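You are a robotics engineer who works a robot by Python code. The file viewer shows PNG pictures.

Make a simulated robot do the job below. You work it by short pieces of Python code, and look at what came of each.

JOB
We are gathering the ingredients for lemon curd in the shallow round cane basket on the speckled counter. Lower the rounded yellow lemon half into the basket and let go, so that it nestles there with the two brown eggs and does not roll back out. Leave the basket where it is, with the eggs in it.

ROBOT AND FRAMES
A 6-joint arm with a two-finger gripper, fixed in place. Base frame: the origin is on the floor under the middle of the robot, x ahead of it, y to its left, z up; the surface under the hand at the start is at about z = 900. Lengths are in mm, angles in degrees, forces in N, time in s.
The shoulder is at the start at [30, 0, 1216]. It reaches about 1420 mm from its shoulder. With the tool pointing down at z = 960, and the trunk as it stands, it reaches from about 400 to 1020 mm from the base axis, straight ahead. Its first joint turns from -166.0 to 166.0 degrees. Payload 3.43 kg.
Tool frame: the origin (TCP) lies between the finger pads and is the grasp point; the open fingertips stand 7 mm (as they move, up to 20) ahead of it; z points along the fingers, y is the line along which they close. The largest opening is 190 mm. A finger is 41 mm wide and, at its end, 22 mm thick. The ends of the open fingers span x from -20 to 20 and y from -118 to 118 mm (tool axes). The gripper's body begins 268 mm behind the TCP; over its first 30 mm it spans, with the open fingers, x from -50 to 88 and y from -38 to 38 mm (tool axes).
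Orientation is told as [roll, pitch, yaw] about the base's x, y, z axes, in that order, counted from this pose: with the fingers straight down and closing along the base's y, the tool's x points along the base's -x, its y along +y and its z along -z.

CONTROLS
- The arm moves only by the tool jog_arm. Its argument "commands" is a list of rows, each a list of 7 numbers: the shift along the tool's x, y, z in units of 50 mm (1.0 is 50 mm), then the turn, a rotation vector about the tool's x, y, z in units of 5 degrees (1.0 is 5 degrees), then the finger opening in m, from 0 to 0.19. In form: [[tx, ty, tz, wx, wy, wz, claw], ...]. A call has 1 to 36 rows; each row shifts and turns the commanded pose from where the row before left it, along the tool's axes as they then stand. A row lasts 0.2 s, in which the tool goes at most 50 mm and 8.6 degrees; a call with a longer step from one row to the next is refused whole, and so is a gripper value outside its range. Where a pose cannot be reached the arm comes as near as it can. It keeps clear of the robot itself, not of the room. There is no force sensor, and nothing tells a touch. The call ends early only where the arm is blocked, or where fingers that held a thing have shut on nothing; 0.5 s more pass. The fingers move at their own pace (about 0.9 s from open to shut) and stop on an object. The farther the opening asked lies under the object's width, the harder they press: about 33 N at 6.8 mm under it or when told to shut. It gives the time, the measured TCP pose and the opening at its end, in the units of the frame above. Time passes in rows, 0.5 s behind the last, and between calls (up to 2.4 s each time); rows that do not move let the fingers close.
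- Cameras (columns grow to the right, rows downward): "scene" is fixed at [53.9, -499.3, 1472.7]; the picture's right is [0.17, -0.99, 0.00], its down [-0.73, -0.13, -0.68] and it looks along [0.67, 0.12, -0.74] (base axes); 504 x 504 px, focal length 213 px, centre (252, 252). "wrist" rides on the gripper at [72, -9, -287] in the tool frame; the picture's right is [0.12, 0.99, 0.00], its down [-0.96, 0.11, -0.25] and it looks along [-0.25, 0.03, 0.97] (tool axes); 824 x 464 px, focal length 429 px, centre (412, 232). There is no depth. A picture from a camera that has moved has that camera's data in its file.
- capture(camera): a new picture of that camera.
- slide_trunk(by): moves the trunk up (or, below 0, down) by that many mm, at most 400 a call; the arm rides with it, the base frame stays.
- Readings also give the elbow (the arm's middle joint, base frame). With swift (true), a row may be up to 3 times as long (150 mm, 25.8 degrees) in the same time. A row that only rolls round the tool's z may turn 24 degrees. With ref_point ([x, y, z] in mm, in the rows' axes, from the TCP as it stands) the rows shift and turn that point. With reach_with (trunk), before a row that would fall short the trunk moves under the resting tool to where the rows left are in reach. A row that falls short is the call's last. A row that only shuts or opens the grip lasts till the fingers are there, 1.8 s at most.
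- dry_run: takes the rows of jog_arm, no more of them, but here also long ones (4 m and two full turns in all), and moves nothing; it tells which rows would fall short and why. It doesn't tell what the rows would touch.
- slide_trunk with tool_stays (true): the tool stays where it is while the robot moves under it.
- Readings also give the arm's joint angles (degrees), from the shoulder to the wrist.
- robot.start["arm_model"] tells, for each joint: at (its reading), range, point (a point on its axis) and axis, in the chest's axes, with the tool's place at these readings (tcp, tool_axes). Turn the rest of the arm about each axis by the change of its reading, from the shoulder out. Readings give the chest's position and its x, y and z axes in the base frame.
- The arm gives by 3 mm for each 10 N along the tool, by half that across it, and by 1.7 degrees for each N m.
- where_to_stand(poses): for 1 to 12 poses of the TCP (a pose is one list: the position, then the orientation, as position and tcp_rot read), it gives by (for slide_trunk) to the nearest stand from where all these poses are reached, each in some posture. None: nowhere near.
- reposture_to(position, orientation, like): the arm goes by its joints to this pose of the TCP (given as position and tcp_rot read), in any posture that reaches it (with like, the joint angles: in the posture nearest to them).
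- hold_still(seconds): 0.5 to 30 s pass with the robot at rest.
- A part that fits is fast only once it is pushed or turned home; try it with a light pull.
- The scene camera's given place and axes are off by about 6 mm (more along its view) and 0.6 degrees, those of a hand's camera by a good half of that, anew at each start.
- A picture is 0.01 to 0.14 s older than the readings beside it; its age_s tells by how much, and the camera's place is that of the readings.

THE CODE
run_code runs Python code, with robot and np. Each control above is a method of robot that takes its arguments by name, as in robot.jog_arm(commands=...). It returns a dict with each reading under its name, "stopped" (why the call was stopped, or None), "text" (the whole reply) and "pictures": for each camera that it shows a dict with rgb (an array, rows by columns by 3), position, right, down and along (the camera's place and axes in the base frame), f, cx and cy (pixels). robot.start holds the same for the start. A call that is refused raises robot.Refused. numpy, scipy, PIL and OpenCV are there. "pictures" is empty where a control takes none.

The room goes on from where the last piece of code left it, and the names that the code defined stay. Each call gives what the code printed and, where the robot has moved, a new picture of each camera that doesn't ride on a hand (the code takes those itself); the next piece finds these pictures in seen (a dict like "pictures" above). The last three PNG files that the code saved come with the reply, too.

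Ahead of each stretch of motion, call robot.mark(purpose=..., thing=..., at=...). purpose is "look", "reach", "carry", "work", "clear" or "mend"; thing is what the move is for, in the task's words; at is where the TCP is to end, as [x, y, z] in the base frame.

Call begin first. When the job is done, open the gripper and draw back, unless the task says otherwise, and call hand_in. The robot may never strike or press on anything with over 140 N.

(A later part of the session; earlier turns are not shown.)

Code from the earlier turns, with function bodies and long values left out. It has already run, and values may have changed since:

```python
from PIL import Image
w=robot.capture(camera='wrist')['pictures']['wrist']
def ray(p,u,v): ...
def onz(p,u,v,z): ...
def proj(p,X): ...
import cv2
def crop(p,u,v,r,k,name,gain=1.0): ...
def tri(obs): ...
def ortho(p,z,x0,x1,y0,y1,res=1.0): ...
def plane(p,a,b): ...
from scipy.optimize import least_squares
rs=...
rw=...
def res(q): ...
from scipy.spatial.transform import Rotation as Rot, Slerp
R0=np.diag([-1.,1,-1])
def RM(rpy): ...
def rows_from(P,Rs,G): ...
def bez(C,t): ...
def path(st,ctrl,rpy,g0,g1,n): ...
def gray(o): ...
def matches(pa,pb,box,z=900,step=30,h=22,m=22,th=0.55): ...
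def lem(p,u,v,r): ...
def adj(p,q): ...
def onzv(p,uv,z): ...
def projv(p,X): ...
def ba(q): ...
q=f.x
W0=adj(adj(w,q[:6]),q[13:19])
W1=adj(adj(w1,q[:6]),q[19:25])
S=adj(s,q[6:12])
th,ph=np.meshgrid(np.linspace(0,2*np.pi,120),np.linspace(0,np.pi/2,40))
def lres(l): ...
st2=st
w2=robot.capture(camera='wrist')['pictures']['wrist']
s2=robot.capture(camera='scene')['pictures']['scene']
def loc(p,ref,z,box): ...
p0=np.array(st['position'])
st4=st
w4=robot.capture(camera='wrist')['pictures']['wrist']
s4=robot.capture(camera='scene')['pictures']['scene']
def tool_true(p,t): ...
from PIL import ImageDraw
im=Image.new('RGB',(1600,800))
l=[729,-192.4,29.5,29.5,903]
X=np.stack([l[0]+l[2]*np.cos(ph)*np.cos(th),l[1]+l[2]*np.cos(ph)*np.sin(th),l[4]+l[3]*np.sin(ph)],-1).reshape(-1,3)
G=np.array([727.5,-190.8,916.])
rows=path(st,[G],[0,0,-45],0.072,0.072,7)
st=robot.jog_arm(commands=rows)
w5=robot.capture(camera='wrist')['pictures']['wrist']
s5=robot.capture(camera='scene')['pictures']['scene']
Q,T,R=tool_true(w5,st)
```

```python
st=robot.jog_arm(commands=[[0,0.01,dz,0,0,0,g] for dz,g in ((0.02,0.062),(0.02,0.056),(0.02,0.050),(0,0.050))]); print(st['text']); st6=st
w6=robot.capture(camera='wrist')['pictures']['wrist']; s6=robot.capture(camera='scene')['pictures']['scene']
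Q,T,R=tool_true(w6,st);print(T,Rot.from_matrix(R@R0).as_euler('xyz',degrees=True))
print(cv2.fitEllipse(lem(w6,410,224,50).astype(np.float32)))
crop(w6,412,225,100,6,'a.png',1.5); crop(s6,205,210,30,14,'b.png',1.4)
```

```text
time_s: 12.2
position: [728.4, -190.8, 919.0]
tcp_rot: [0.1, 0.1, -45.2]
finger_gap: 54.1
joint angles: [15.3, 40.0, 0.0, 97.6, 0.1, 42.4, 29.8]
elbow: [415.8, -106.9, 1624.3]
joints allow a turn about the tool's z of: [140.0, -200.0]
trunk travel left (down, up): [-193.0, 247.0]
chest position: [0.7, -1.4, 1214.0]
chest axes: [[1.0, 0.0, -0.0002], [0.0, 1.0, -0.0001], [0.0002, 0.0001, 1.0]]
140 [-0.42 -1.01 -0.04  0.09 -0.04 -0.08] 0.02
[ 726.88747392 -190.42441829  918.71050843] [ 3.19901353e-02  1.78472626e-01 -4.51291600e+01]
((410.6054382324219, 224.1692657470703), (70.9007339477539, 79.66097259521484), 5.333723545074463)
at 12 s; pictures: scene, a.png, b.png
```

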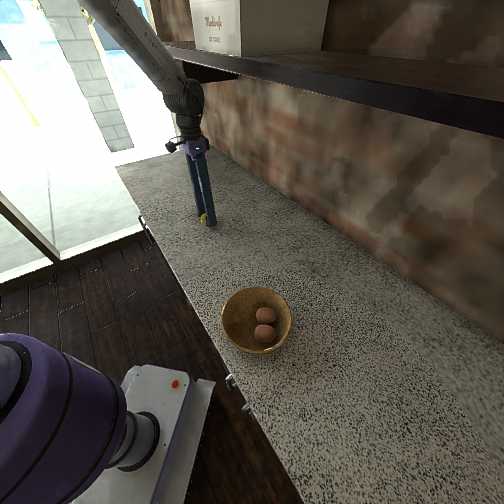

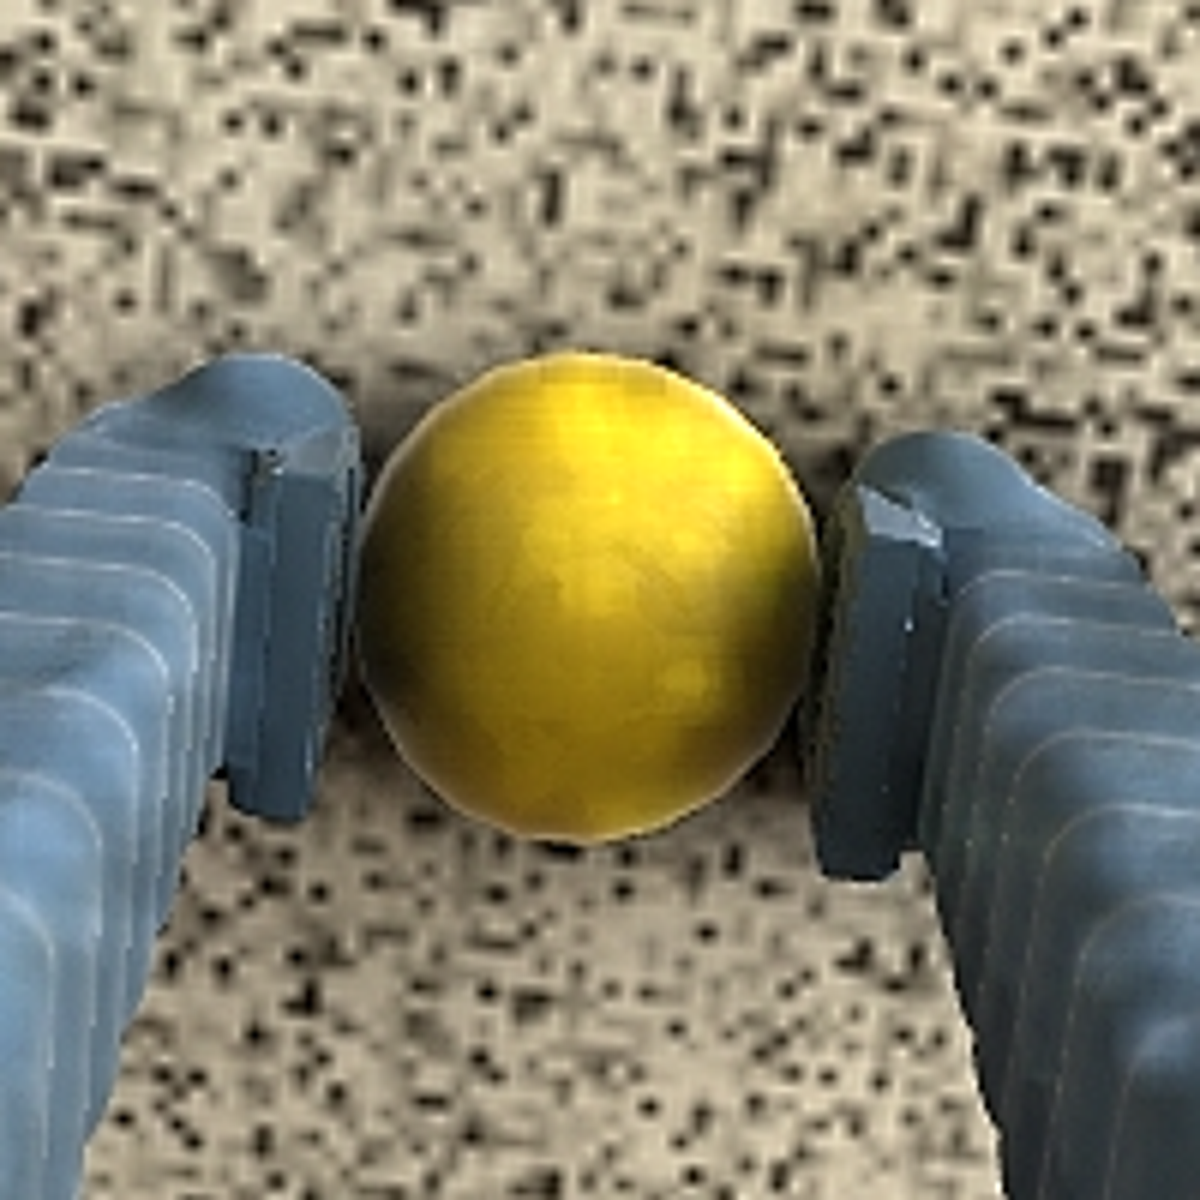

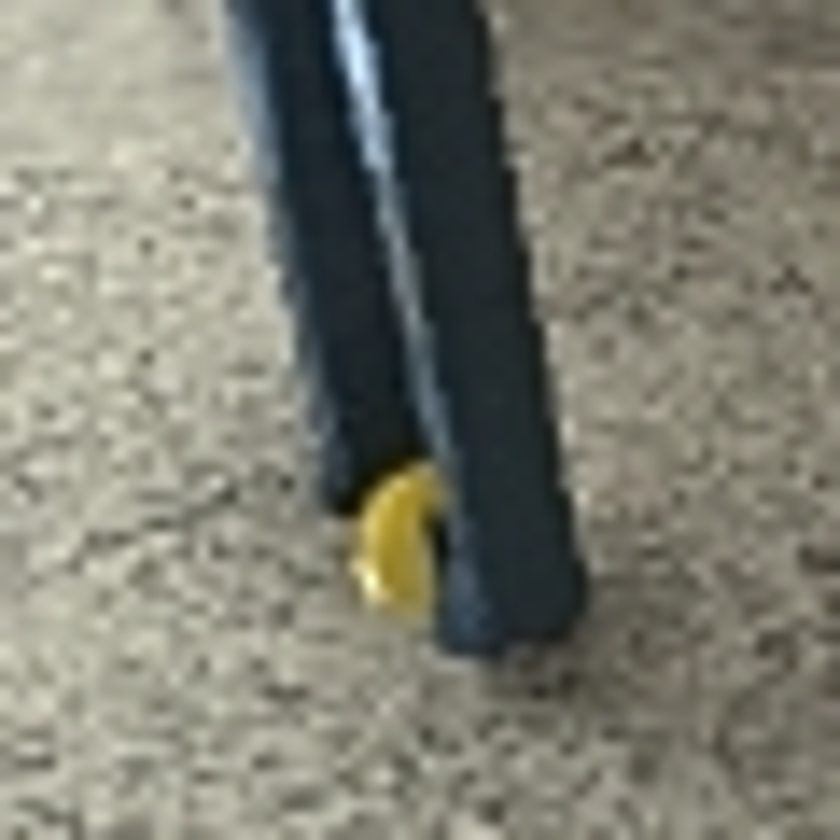

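```python
robot.mark(purpose='carry',thing='lemon half',at=[298,-437,932])
p0=np.array(st['position'])
rows=path(st,[p0+[0,0,12],p0+[-1,0,22]],st['tcp_rot'],0.050,0.050,4)
st=robot.jog_arm(commands=rows); print(st['text']); st7=st
w7=robot.capture(camera='wrist')['pictures']['wrist']; s7=robot.capture(camera='scene')['pictures']['scene']
print(cv2.fitEllipse(lem(w7,410,224,50).astype(np.float32)))
crop(w7,412,225,100,6,'a.png',1.5); crop(s7,205,210,30,14,'b.png',1.4)
```

```text
time_s: 13.2
position: [727.5, -189.8, 934.8]
tcp_rot: [0.0, 0.1, -45.3]
finger_gap: 51.3
joint angles: [15.3, 38.8, 0.0, 97.5, 0.1, 43.7, 29.8]
elbow: [409.1, -103.9, 1632.0]
joints allow a turn about the tool's z of: [140.0, -200.0]
trunk travel left (down, up): [-193.0, 247.0]
chest position: [1.2, -1.7, 1213.9]
chest axes: [[1.0, -0.0001, -0.0007], [0.0001, 1.0, 0.0001], [0.0007, -0.0001, 1.0]]
stopped in row 4: the held thing left the tool; the commanded pose is now the measured one
((409.443359375, 222.38072204589844), (70.45277404785156, 78.8399658203125), 5.707613945007324)
at 13 s; pictures: scene, a.png, b.png
```

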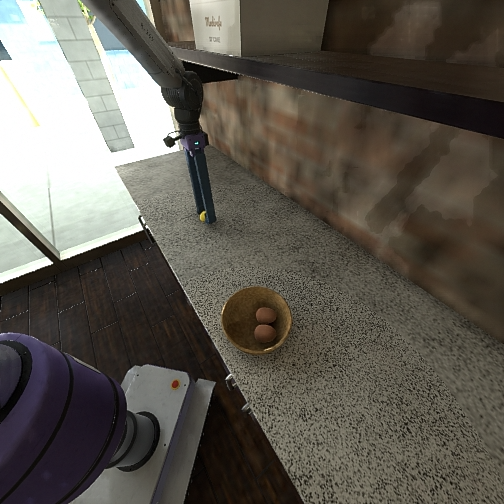

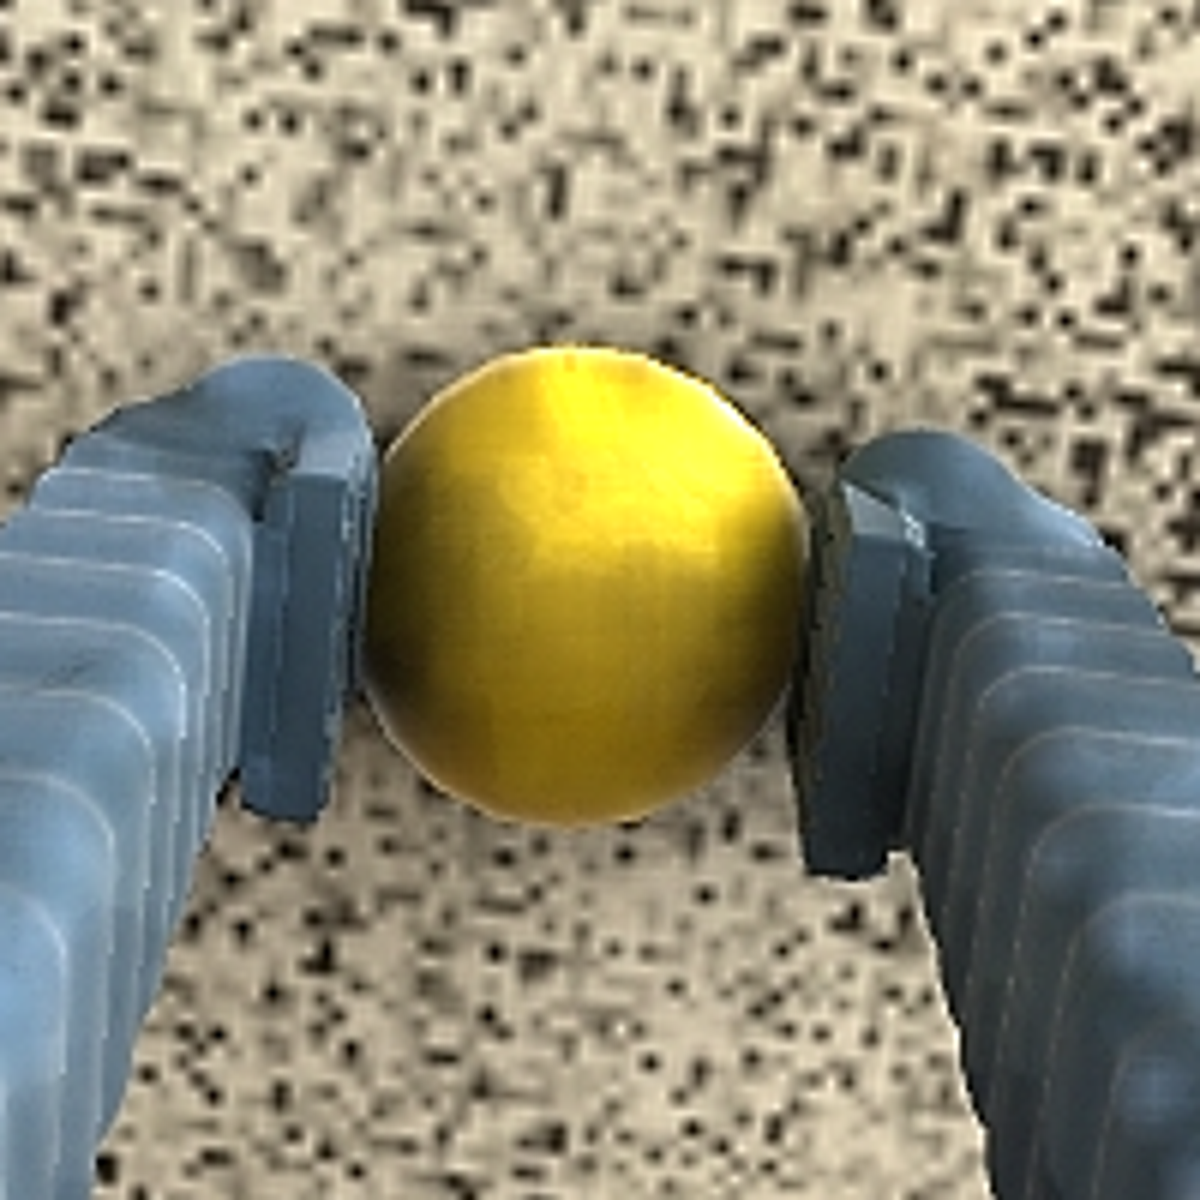

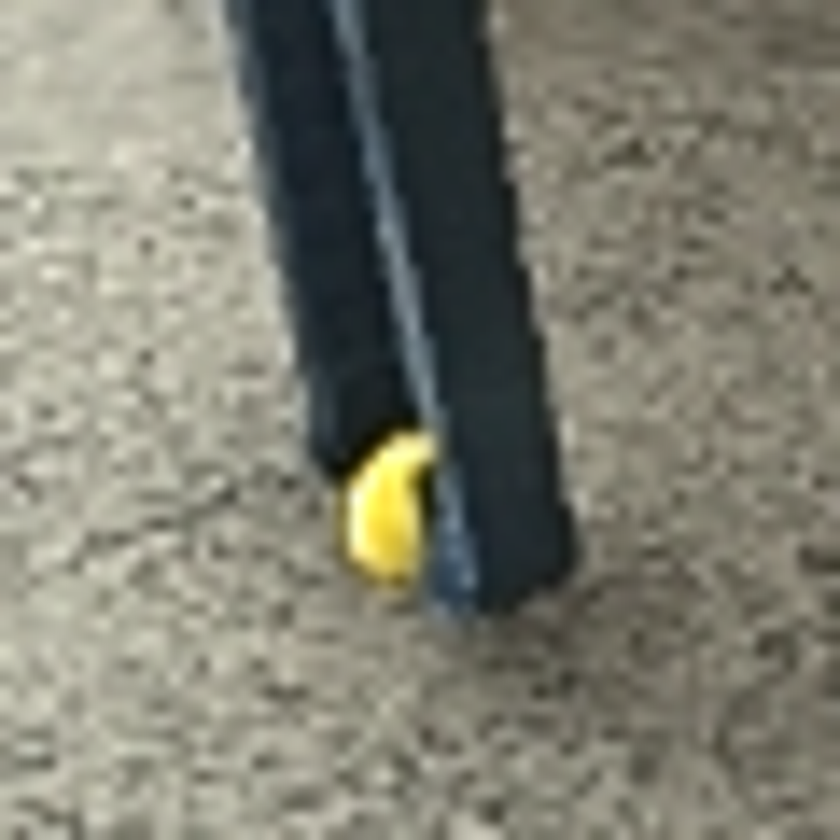

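```python
im=Image.new('RGB',(1500,920))
for k in range(3):
    if k: st=robot.hold_still(seconds=0.5 if k==1 else 1.0); print(st['time_s'],st['position'],st['finger_gap'])
    wk=robot.capture(camera='wrist')['pictures']['wrist']; sk=robot.capture(camera='scene')['pictures']['scene']
    c=lem(wk,410,224,50);print(c.min(0),c.max(0),cv2.fitEllipse(c.astype(np.float32)))
    im.paste(crop(wk,412,225,62,4,None,1.5),(500*k,0)); im.paste(crop(sk,205,212,20,10,None,1.4),(500*k,510))
im.save('a.png')
for p in (w6,w7):
    c=lem(p,410,224,50);print(c.min(0),c.max(0))
```

```text
[373.58333333 183.25      ] [445.41666667 261.91666667] ((409.4398498535156, 222.36367797851562), (70.40050506591797, 78.95423126220703), 5.819826602935791)
13.9 [728.0, -189.5, 934.5] 51.3
[373.58333333 183.58333333] [445.25       261.91666667] ((409.43634033203125, 222.36961364746094), (70.40156555175781, 78.84761047363281), 5.570362567901611)
14.9 [728.0, -189.6, 934.4] 51.3
[373.58333333 183.58333333] [445.08333333 261.91666667] ((409.4727783203125, 222.37428283691406), (70.44737243652344, 78.84798431396484), 4.832728385925293)
[374.75       184.58333333] [447.41666667 264.25      ]
[373.58333333 183.58333333] [445.25 262.25]
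at 15 s; pictures: scene, a.png
```

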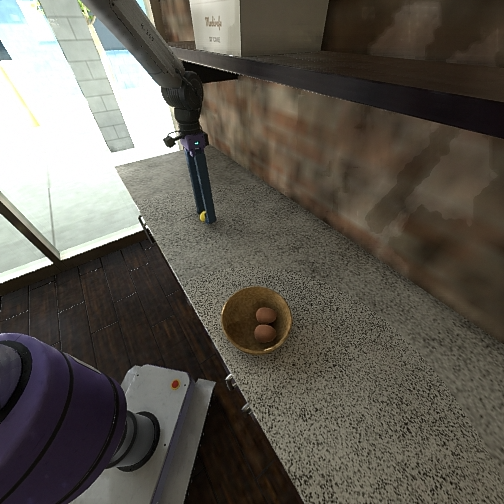

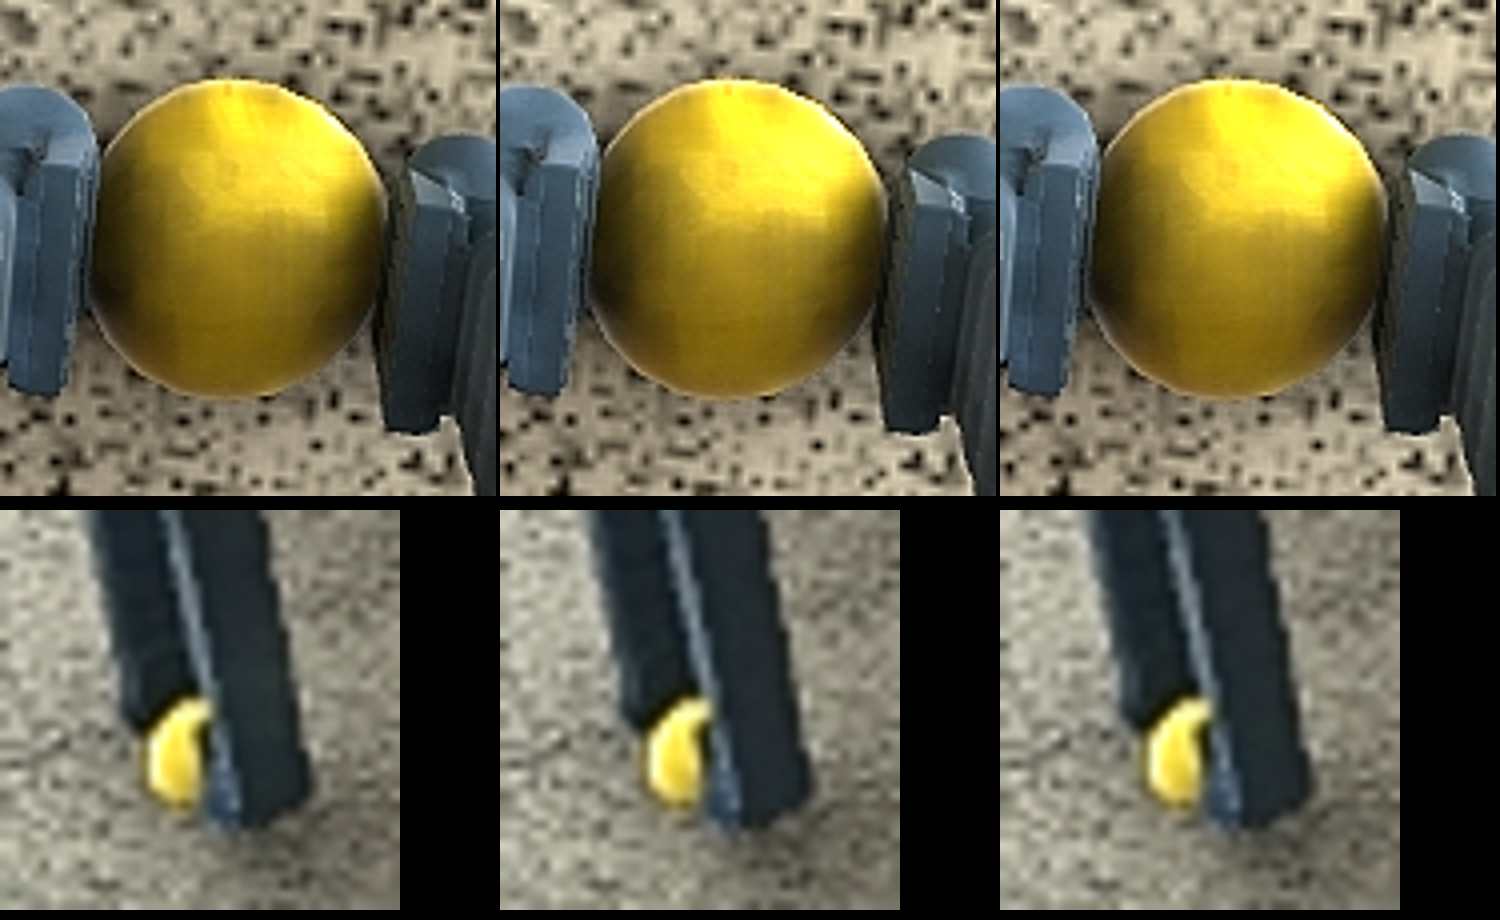

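```python
def avg(cam,n=8):
    ps=[robot.capture(camera=cam)['pictures'][cam] for _ in range(n)]
    p=dict(ps[0]); p['rgb']=np.mean([x['rgb'].astype(np.float32) for x in ps],0); return p
wa=avg('wrist'); sa=avg('scene')
def enh(p,u=410,v=224,r=48,k=8):
    g=np.log(p['rgb'][v-r:v+r,u-r:u+r,:2].astype(np.float32).mean(2)+8)
    h=cv2.GaussianBlur(g,(0,0),0.7)-cv2.GaussianBlur(g,(0,0),3)
    return Image.fromarray(np.clip(128+h*1800,0,255).astype(np.uint8)).resize((2*r*k,2*r*k),Image.BICUBIC)
im=Image.new('RGB',(1536,1536))
for k,p in enumerate((w5,w6,w7,wa)): im.paste(enh(p),(768*(k%2),768*(k//2)))
im.save('a.png')
im=Image.new('RGB',(1600,800)); im.paste(crop(s6,207,217,16,25,None,1.3),(0,0)); im.paste(crop(sa,207,217,16,25,None,1.3),(800,0)); im.save('b.png')
```

```text
at 15 s; pictures: a.png, b.png
```

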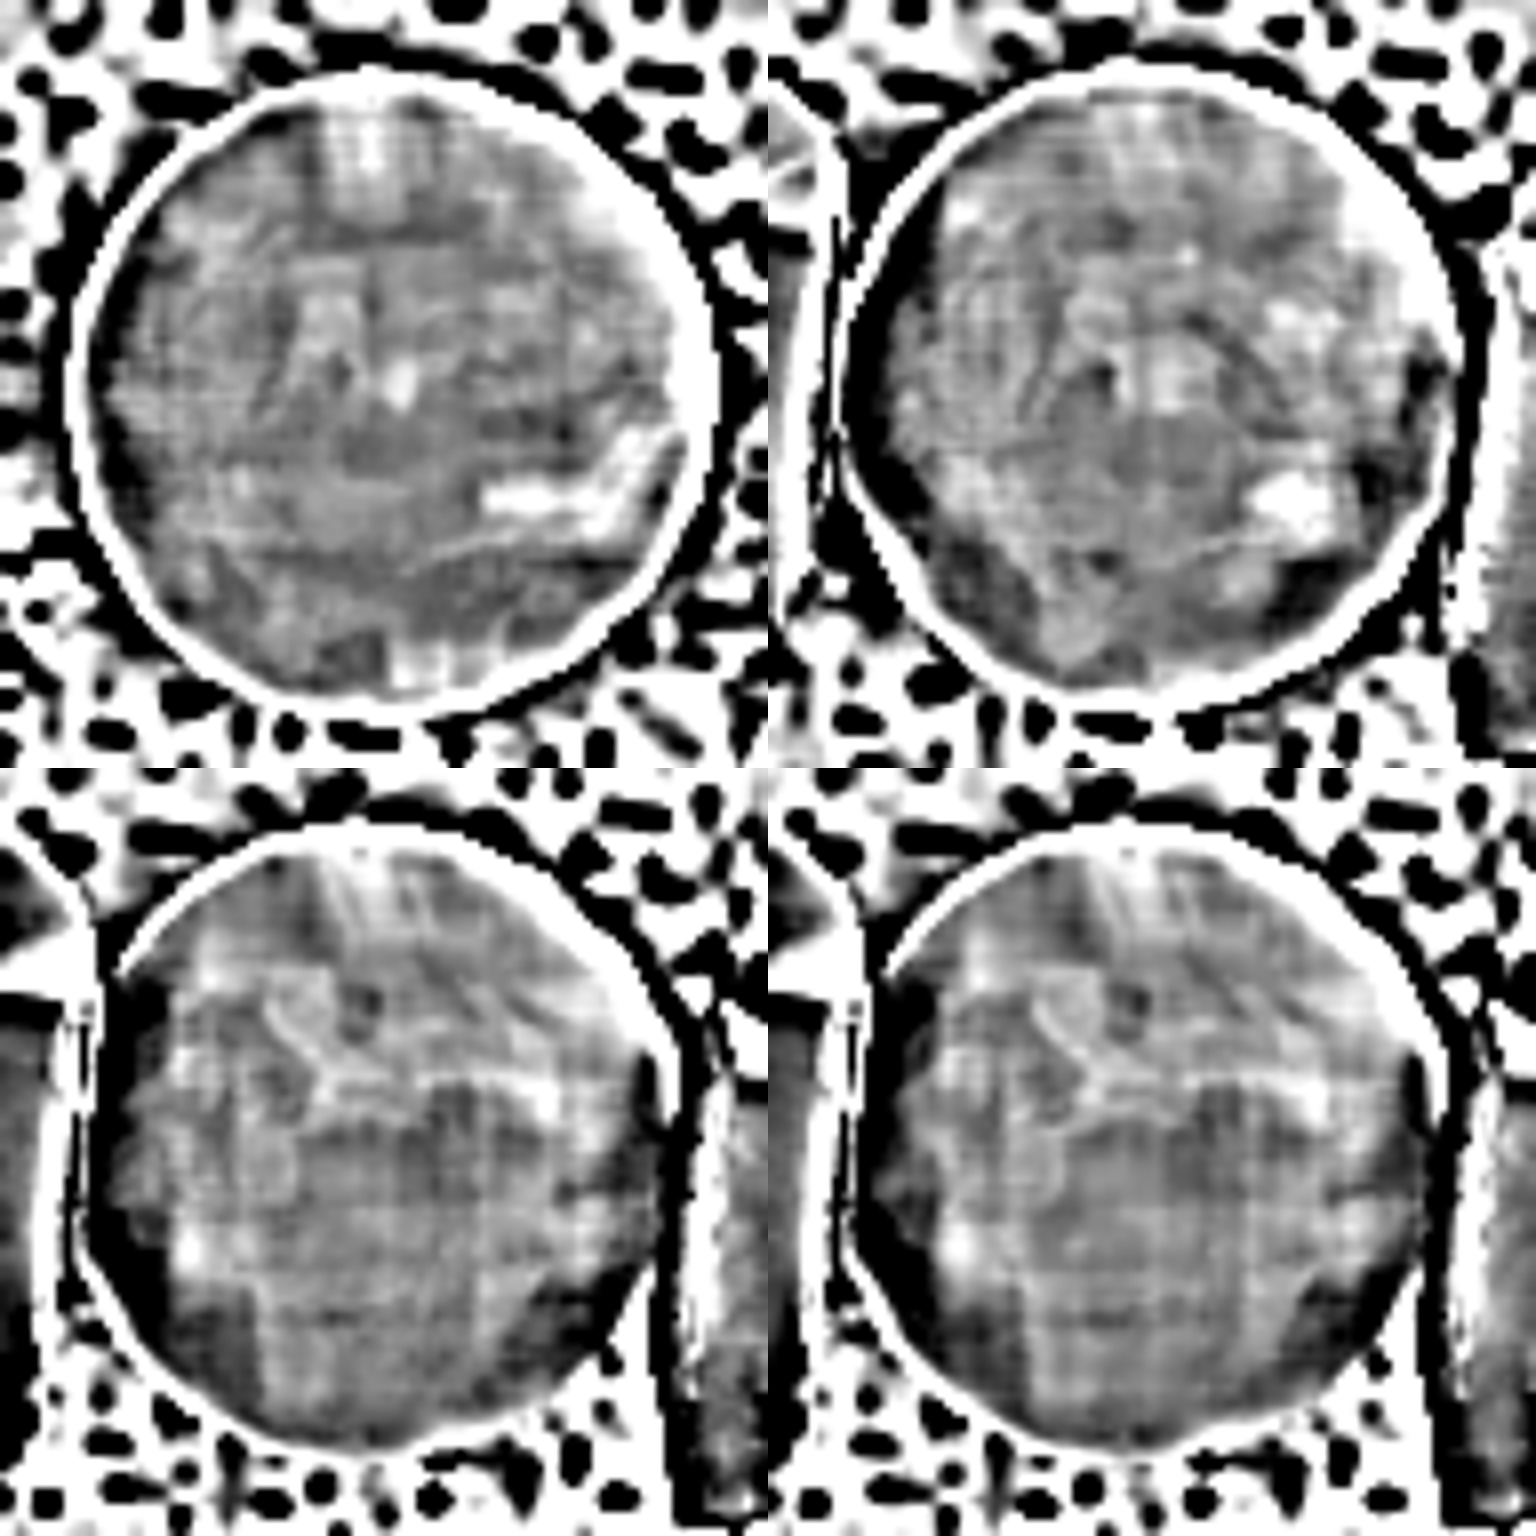

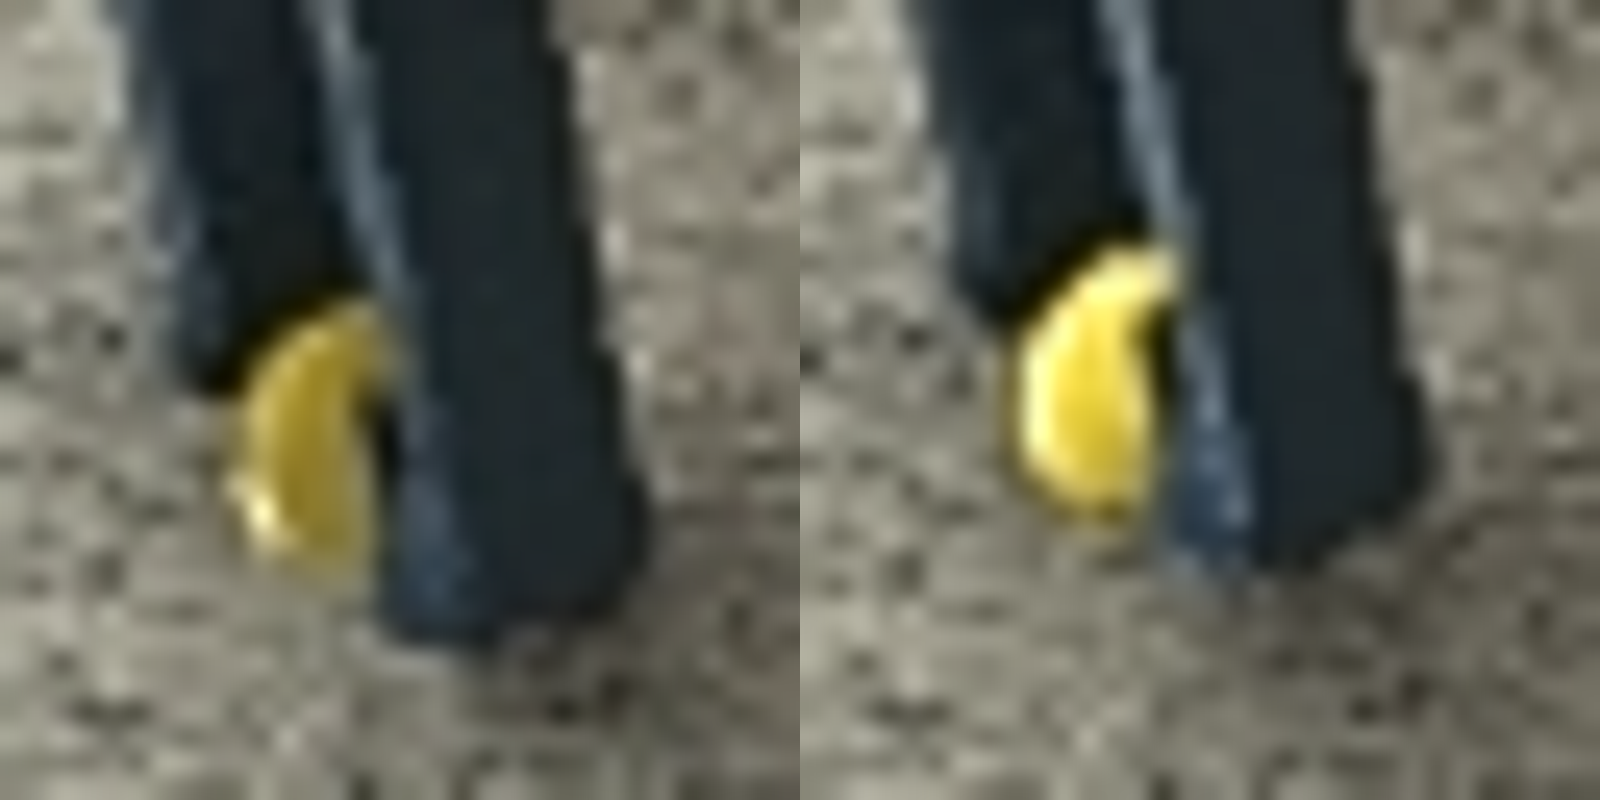

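```python
p0=np.array(st['position'])
rows=path(st,[p0+[-1,0,8]],st['tcp_rot'],0.050,0.050,3)
st=robot.jog_arm(commands=rows); print(st['text']); st8=st
w8=avg('wrist',3); s8=avg('scene',3)
c=lem(w8,410,224,50);print(c.min(0),c.max(0),cv2.fitEllipse(c.astype(np.float32)))
im=Image.new('RGB',(1536,1536))
for k,p in enumerate((wa,w8)): im.paste(enh(p),(768*k,0)); im.paste(crop(p,410,224,64,6,None,1.3),(768*k,768))
im.save('a.png')
im=Image.new('RGB',(1600,800)); im.paste(crop(sa,207,217,16,25,None,1.3),(0,0)); im.paste(crop(s8,207,217,16,25,None,1.3),(800,0)); im.save('b.png')
```

```text
time_s: 16.0
position: [727.8, -189.8, 943.5]
tcp_rot: [0.0, 0.2, -45.1]
finger_gap: 51.3
joint angles: [15.3, 38.2, 0.0, 97.3, 0.1, 44.5, 29.8]
elbow: [404.4, -101.8, 1636.5]
joints allow a turn about the tool's z of: [140.0, -200.0]
trunk travel left (down, up): [-193.0, 247.0]
chest position: [1.1, 1.5, 1214.1]
chest axes: [[1.0, -0.0001, -0.0008], [0.0001, 1.0, -0.0001], [0.0008, 0.0001, 1.0]]
[373.75       183.58333333] [444.58333333 262.25      ] ((409.11029052734375, 222.33824157714844), (70.02571105957031, 79.17914581298828), 6.577693462371826)
at 16 s; pictures: scene, a.png, b.png
```

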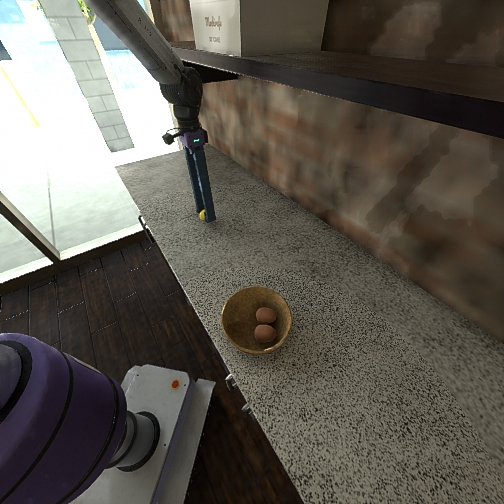

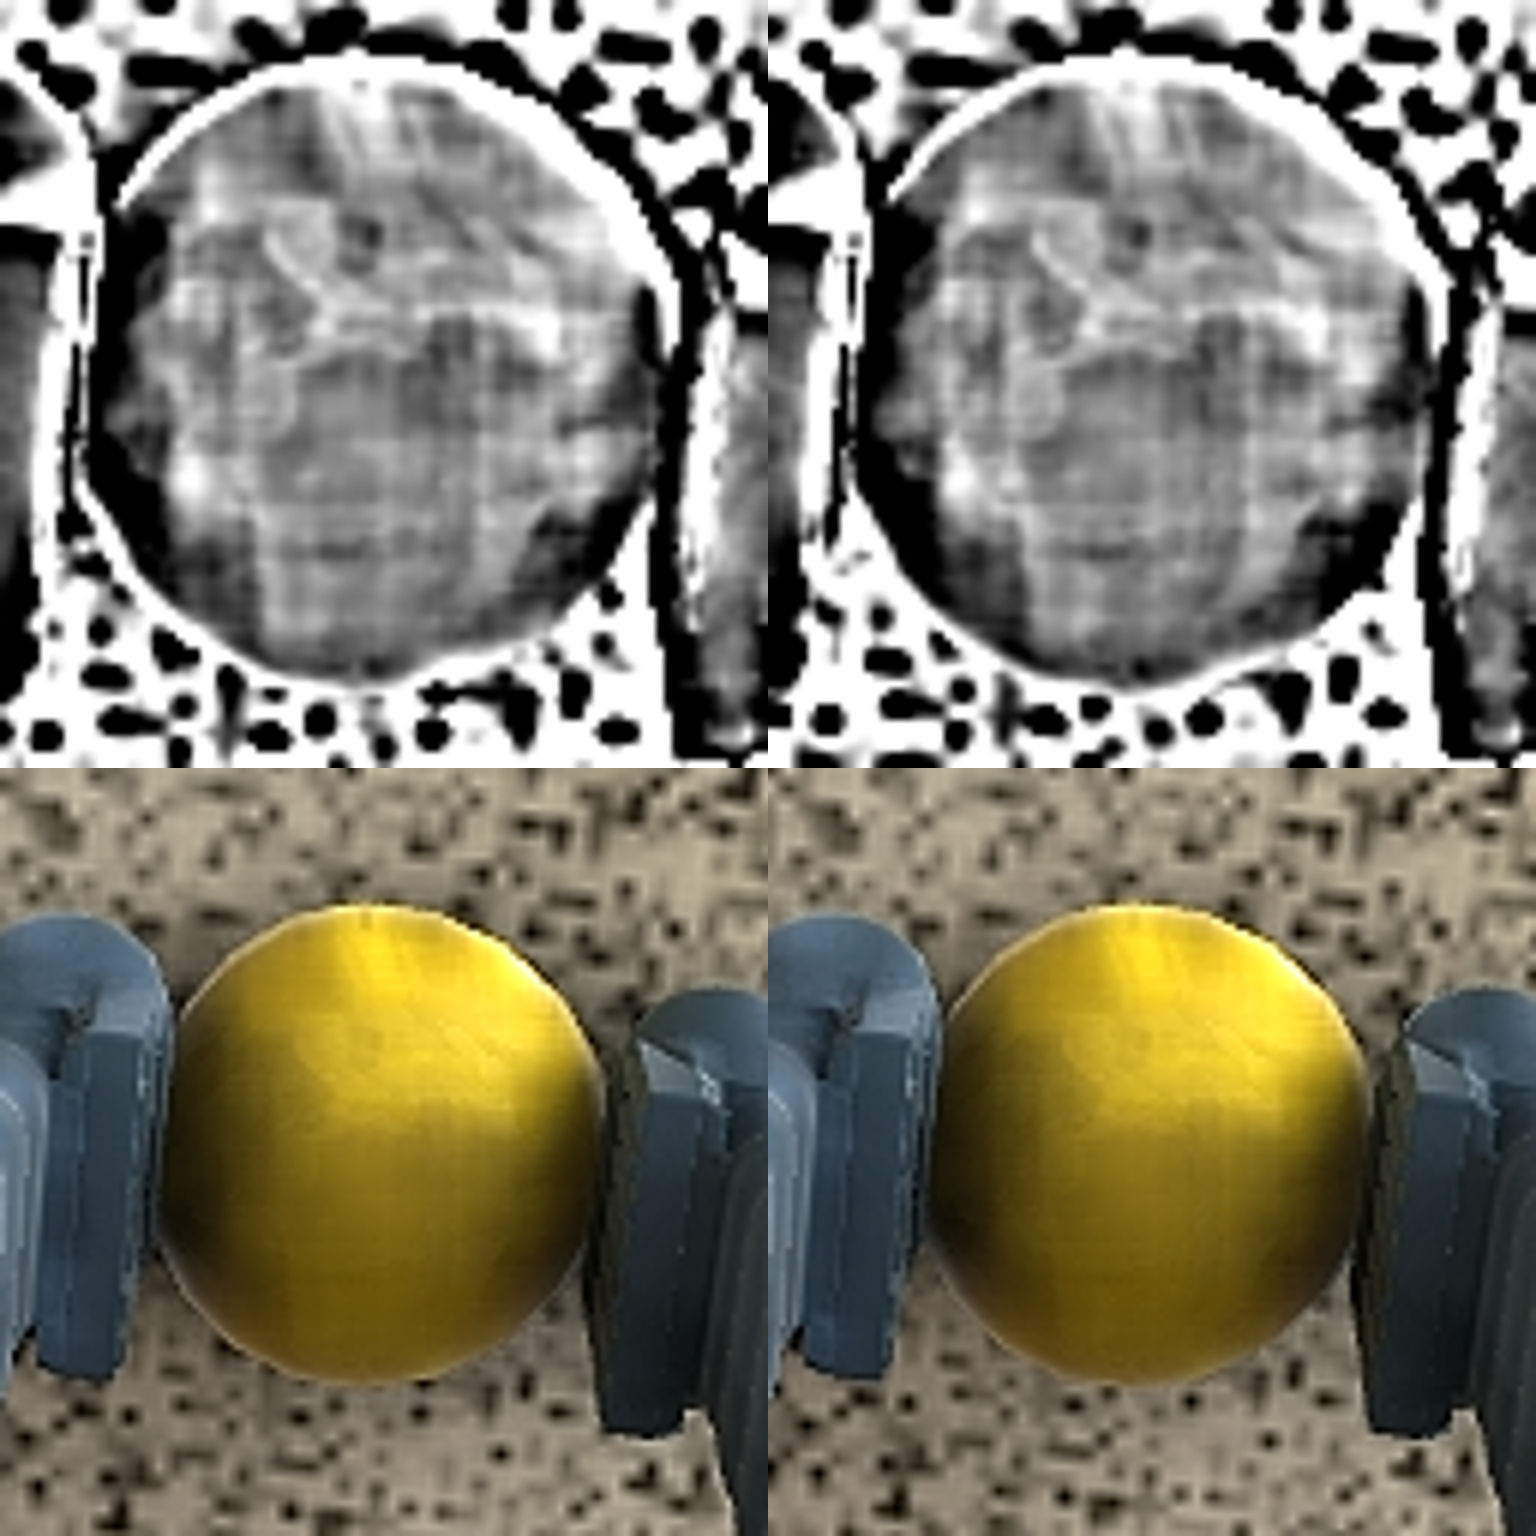

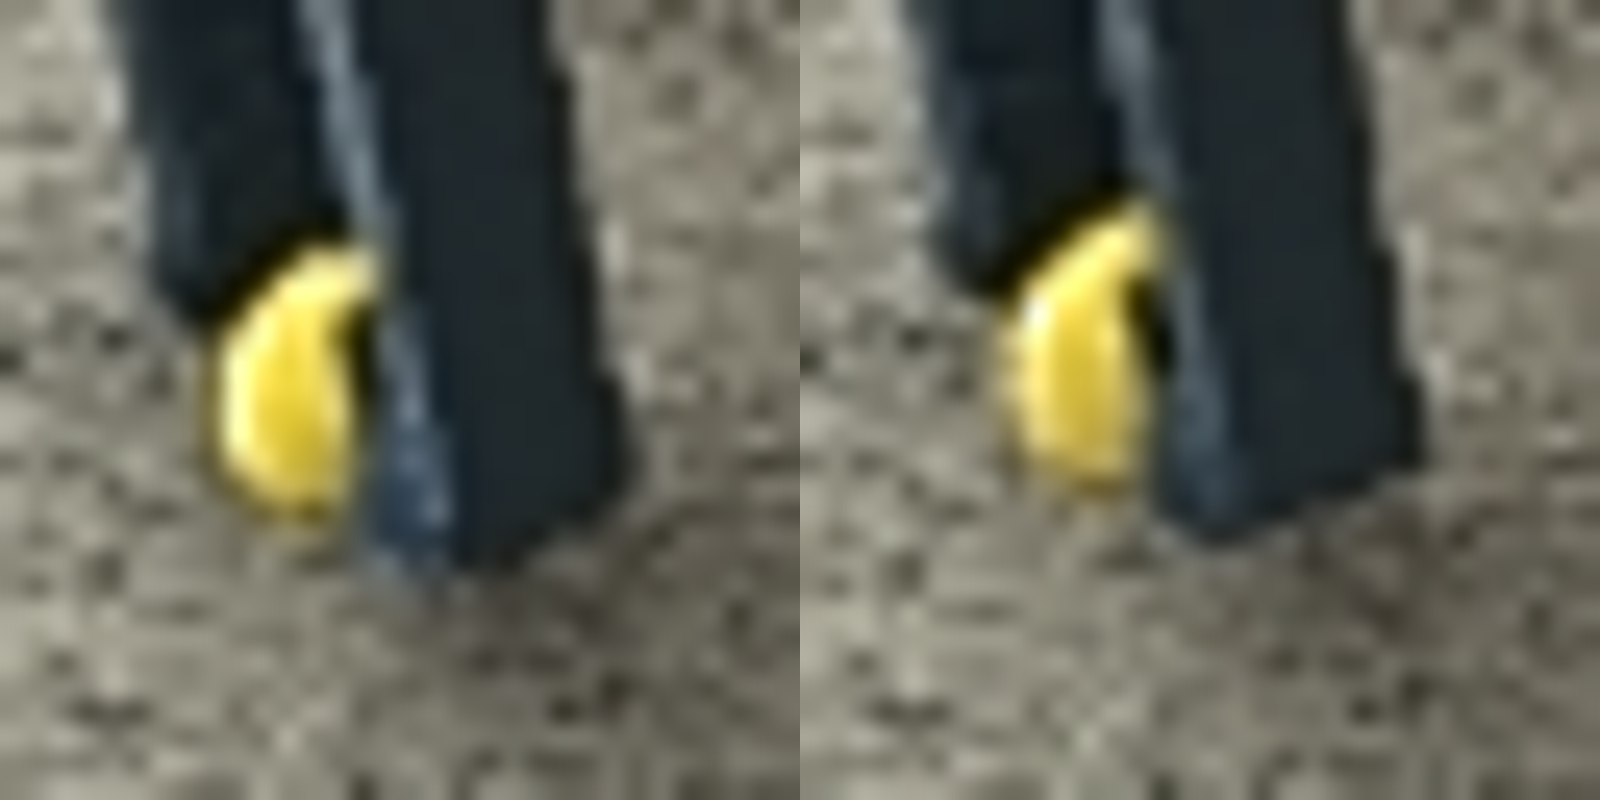

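```python
def res(qq):
    r=[]
    for p,pts in((S,rs),(W0,rw)):
        for u,v in pts:
            X=onz(p,u,v,qq[2]); r.append(np.hypot(X[0]-qq[0],X[1]-qq[1])-qq[3])
    return r
f=least_squares(res,[295,-470,960,95]);print(f.x,np.round(f.fun,1)); rim=f.x
print('egg1',tri([(S,207+475/8,270+363/8),(W0,284+327/4,-50+461/4)]))
print('egg2',tri([(S,207+465/8,270+510/8),(W0,284+329/4,-50+294/4)]))
Sa=dict(S); Sa['rgb']=np.clip(avg('scene')['rgb']*1.8,0,255).astype(np.uint8)
Wb=dict(W0); Wb['rgb']=np.clip(w['rgb']*1.8,0,255).astype(np.uint8)
o=[ortho(p,912,170.,450.,-600.,-320.,1/3) for p in (Sa,Wb)]
for a in o:
    for r in (50,60,70): cv2.circle(a,(int((-320-rim[1])*3),int((450-rim[0])*3)),r*3,(0,255,255),1)
Image.fromarray(np.hstack(o)).save('a.png')
```

```text
[ 300.13106977 -470.98315617  969.94621678   89.02940976] [ 2.1 -0.3 -1.8  1.   1.4  1.4  2.2 -1.3 -4.2 -0.7  0.2 -0.3 -1.3 -1.3
  0.2 -0.4 -0.2  0.   0.6  0.8  2. ]
egg1 (array([ 326.85401429, -494.4982985 ,  931.52454086]), [array([-0.1,  0. ]), array([-0.2,  0. ])])
egg2 (array([ 276.82085571, -498.27076627,  929.94976781]), [array([ 0., -0.]), array([0.1, 0. ])])
at 16 s; pictures: a.png
```

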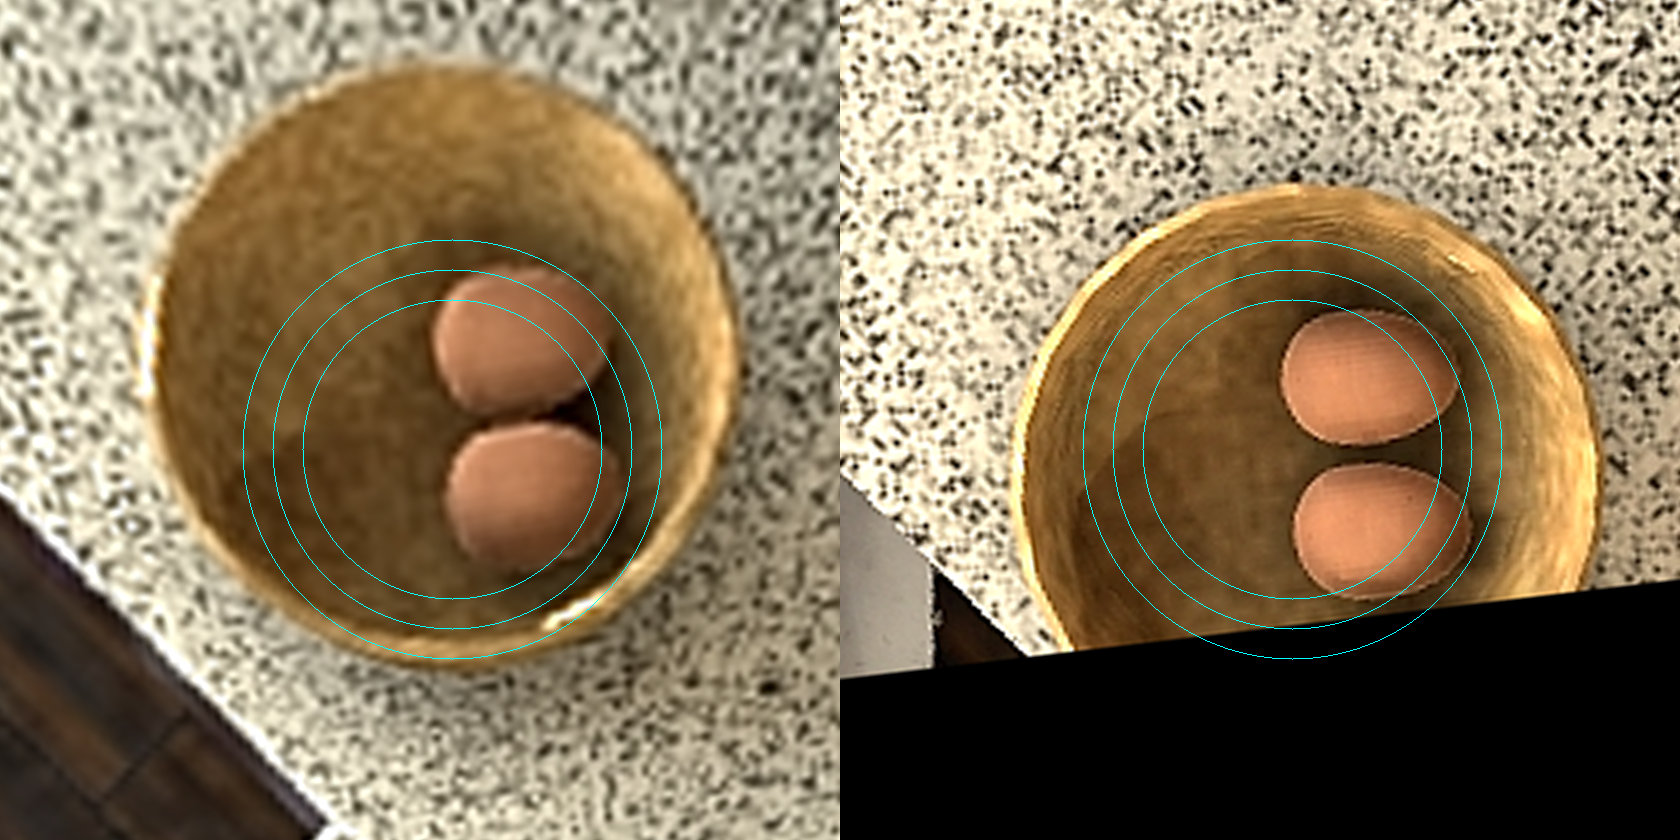

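```python
robot.mark(purpose='carry',thing='lemon half',at=[299,-440,938])
rows=path(st,[[470,-345,955]],[0,0,-70],0.050,0.050,13)
print(robot.dry_run(commands=rows)['text'])
st=robot.jog_arm(commands=rows); print(st['text']); st9=st
w9=avg('wrist',4)
c=lem(w9,410,224,50);print(c.min(0),c.max(0),cv2.fitEllipse(c.astype(np.float32)))
Image.fromarray(np.clip(w9['rgb']*1.3,0,255).astype(np.uint8)).resize((1648,928),Image.BICUBIC).save('w.png')
```

```text
every row is in reach
time_s: 19.0
position: [469.7, -345.3, 955.2]
tcp_rot: [0.3, 0.0, -69.8]
finger_gap: 51.3
joint angles: [38.4, 25.7, 0.0, 121.9, 0.5, 32.2, 31.0]
elbow: [253.8, -178.3, 1707.6]
joints allow a turn about the tool's z of: [140.0, -200.0]
trunk travel left (down, up): [-193.0, 247.0]
chest position: [1.1, 1.4, 1214.0]
chest axes: [[1.0, -0.0001, -0.0008], [0.0001, 1.0, -0.0001], [0.0008, 0.0001, 1.0]]
[373.58333333 181.91666667] [445.58333333 262.25      ] ((409.26397705078125, 222.2694854736328), (71.00455474853516, 79.6988525390625), 6.220094680786133)
at 19 s; pictures: scene, w.png
```

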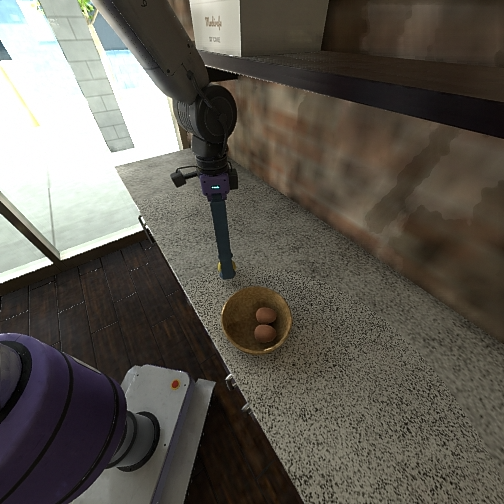

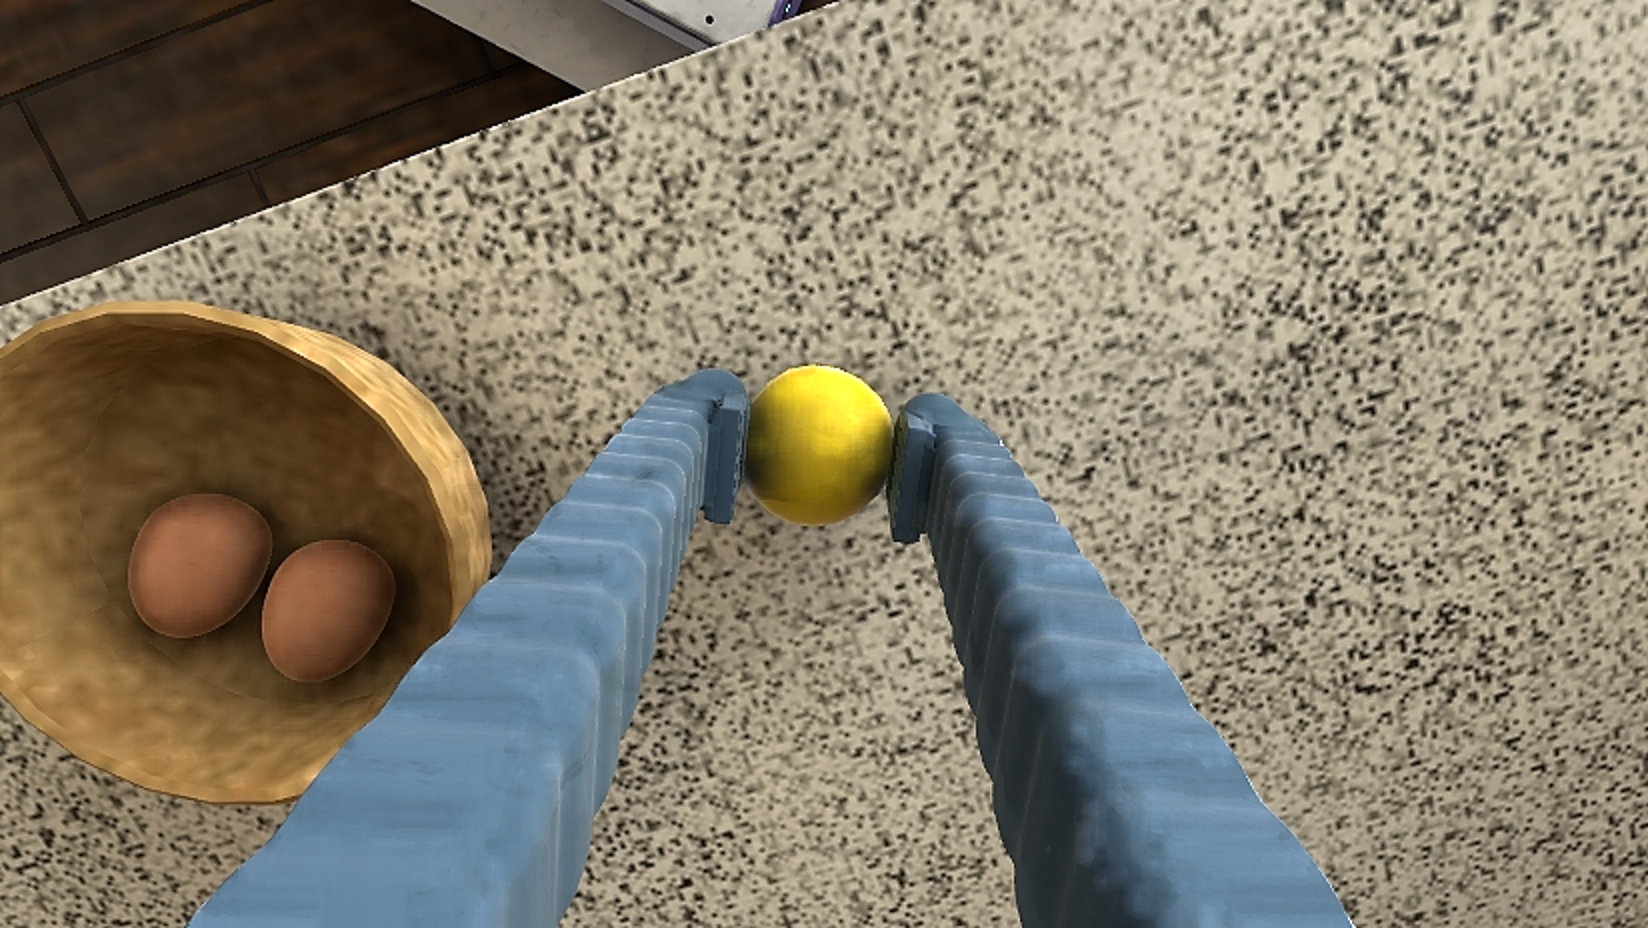

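```python
w9u=dict(w9); w9u['rgb']=np.clip(w9['rgb'],0,255).astype(np.uint8)
P,W9=loc(w9u,W0,q[12],(250,900,-700,0))
A=np.stack([P['right'],P['down'],P['along']],1);B=np.stack([W9['right'],W9['down'],W9['along']],1)
print('tcp',W9['position']+B@A.T@(st['position']-P['position']))
print('egg1',tri([(S,207+475/8,270+363/8),(W0,284+327/4,-50+461/4),(W9,328/2,610/2)]))
print('egg2',tri([(S,207+465/8,270+510/8),(W0,284+329/4,-50+294/4),(W9,199/2,565/2)]))
C=rim[:2]
for nm,pts,zs in (('rim out',[(0,349),(75,308),(160,301),(60,744),(150,788),(250,803)],(965,970,975)),('rim in',[(80,321),(200,320),(320,372),(400,447),(445,545)],(970,)),('floor',[(100,390),(80,470),(90,550),(105,600),(175,665),(245,697),(170,345)],(906,910,915))):
    for z in zs: print(nm,z,[round(float(np.linalg.norm(onz(W9,u/2,v/2,z)[:2]-C)),1) for u,v in pts])
for z in (903,910,920,930,940,950): print('outer',z,[round(float(np.linalg.norm(onz(W9,u/2,v/2,z)[:2]-C)),1) for u,v in [(340,338),(400,373),(465,447),(491,540)]])
for z in (906,910,915): print('floor0',z,[round(float(np.linalg.norm(onz(W0,284+(u-800)/4,-50+v/4,z)[:2]-C)),1) for u,v in [(1440,300),(1432,370),(1400,225)]])
print('lemon',onz(W9,409.3,222.6,st['position'][2]-21))
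crop(w9,130,275,130,5,'a.png',1.9)
```

```text
135 [ 1.23  1.37  0.42  0.06 -0.04 -0.06] 0.02
tcp [ 471.13403653 -345.85502106  955.06658473]
egg1 (array([ 326.90797068, -494.32866255,  930.53692511]), [array([-0.1,  0.1]), array([0. , 0.2]), array([-0.1,  0.7])])
egg2 (array([ 276.71241019, -498.23697386,  930.31235786]), [array([ 0., -0.]), array([ 0.1, -0.1]), array([0.2, 0.1])])
rim out 965 [92.8, 91.4, 88.5, 97.7, 96.2, 93.9]
rim out 970 [90.5, 90.5, 88.8, 91.9, 91.2, 90.1]
rim out 975 [88.3, 89.7, 89.2, 86.2, 86.2, 86.5]
rim in 970 [86.4, 83.8, 81.5, 81.0, 80.5]
floor 906 [92.3, 93.9, 96.8, 101.5, 98.2, 94.2, 82.4]
floor 910 [89.9, 90.7, 93.1, 97.6, 94.4, 90.9, 81.1]
floor 915 [86.9, 86.6, 88.4, 92.6, 89.7, 86.7, 79.7]
outer 903 [72.4, 68.8, 67.3, 69.9]
outer 910 [74.2, 71.7, 70.6, 72.2]
outer 920 [76.9, 75.8, 75.5, 75.8]
outer 930 [80.0, 80.1, 80.3, 79.5]
outer 940 [83.4, 84.5, 85.1, 83.5]
outer 950 [87.0, 88.9, 89.9, 87.5]
floor0 906 [81.8, 74.5, 81.6]
floor0 910 [81.3, 74.1, 80.8]
floor0 915 [80.6, 73.7, 79.9]
lemon [ 467.37438015 -347.88359692  934.2       ]
at 19 s; pictures: a.png
```

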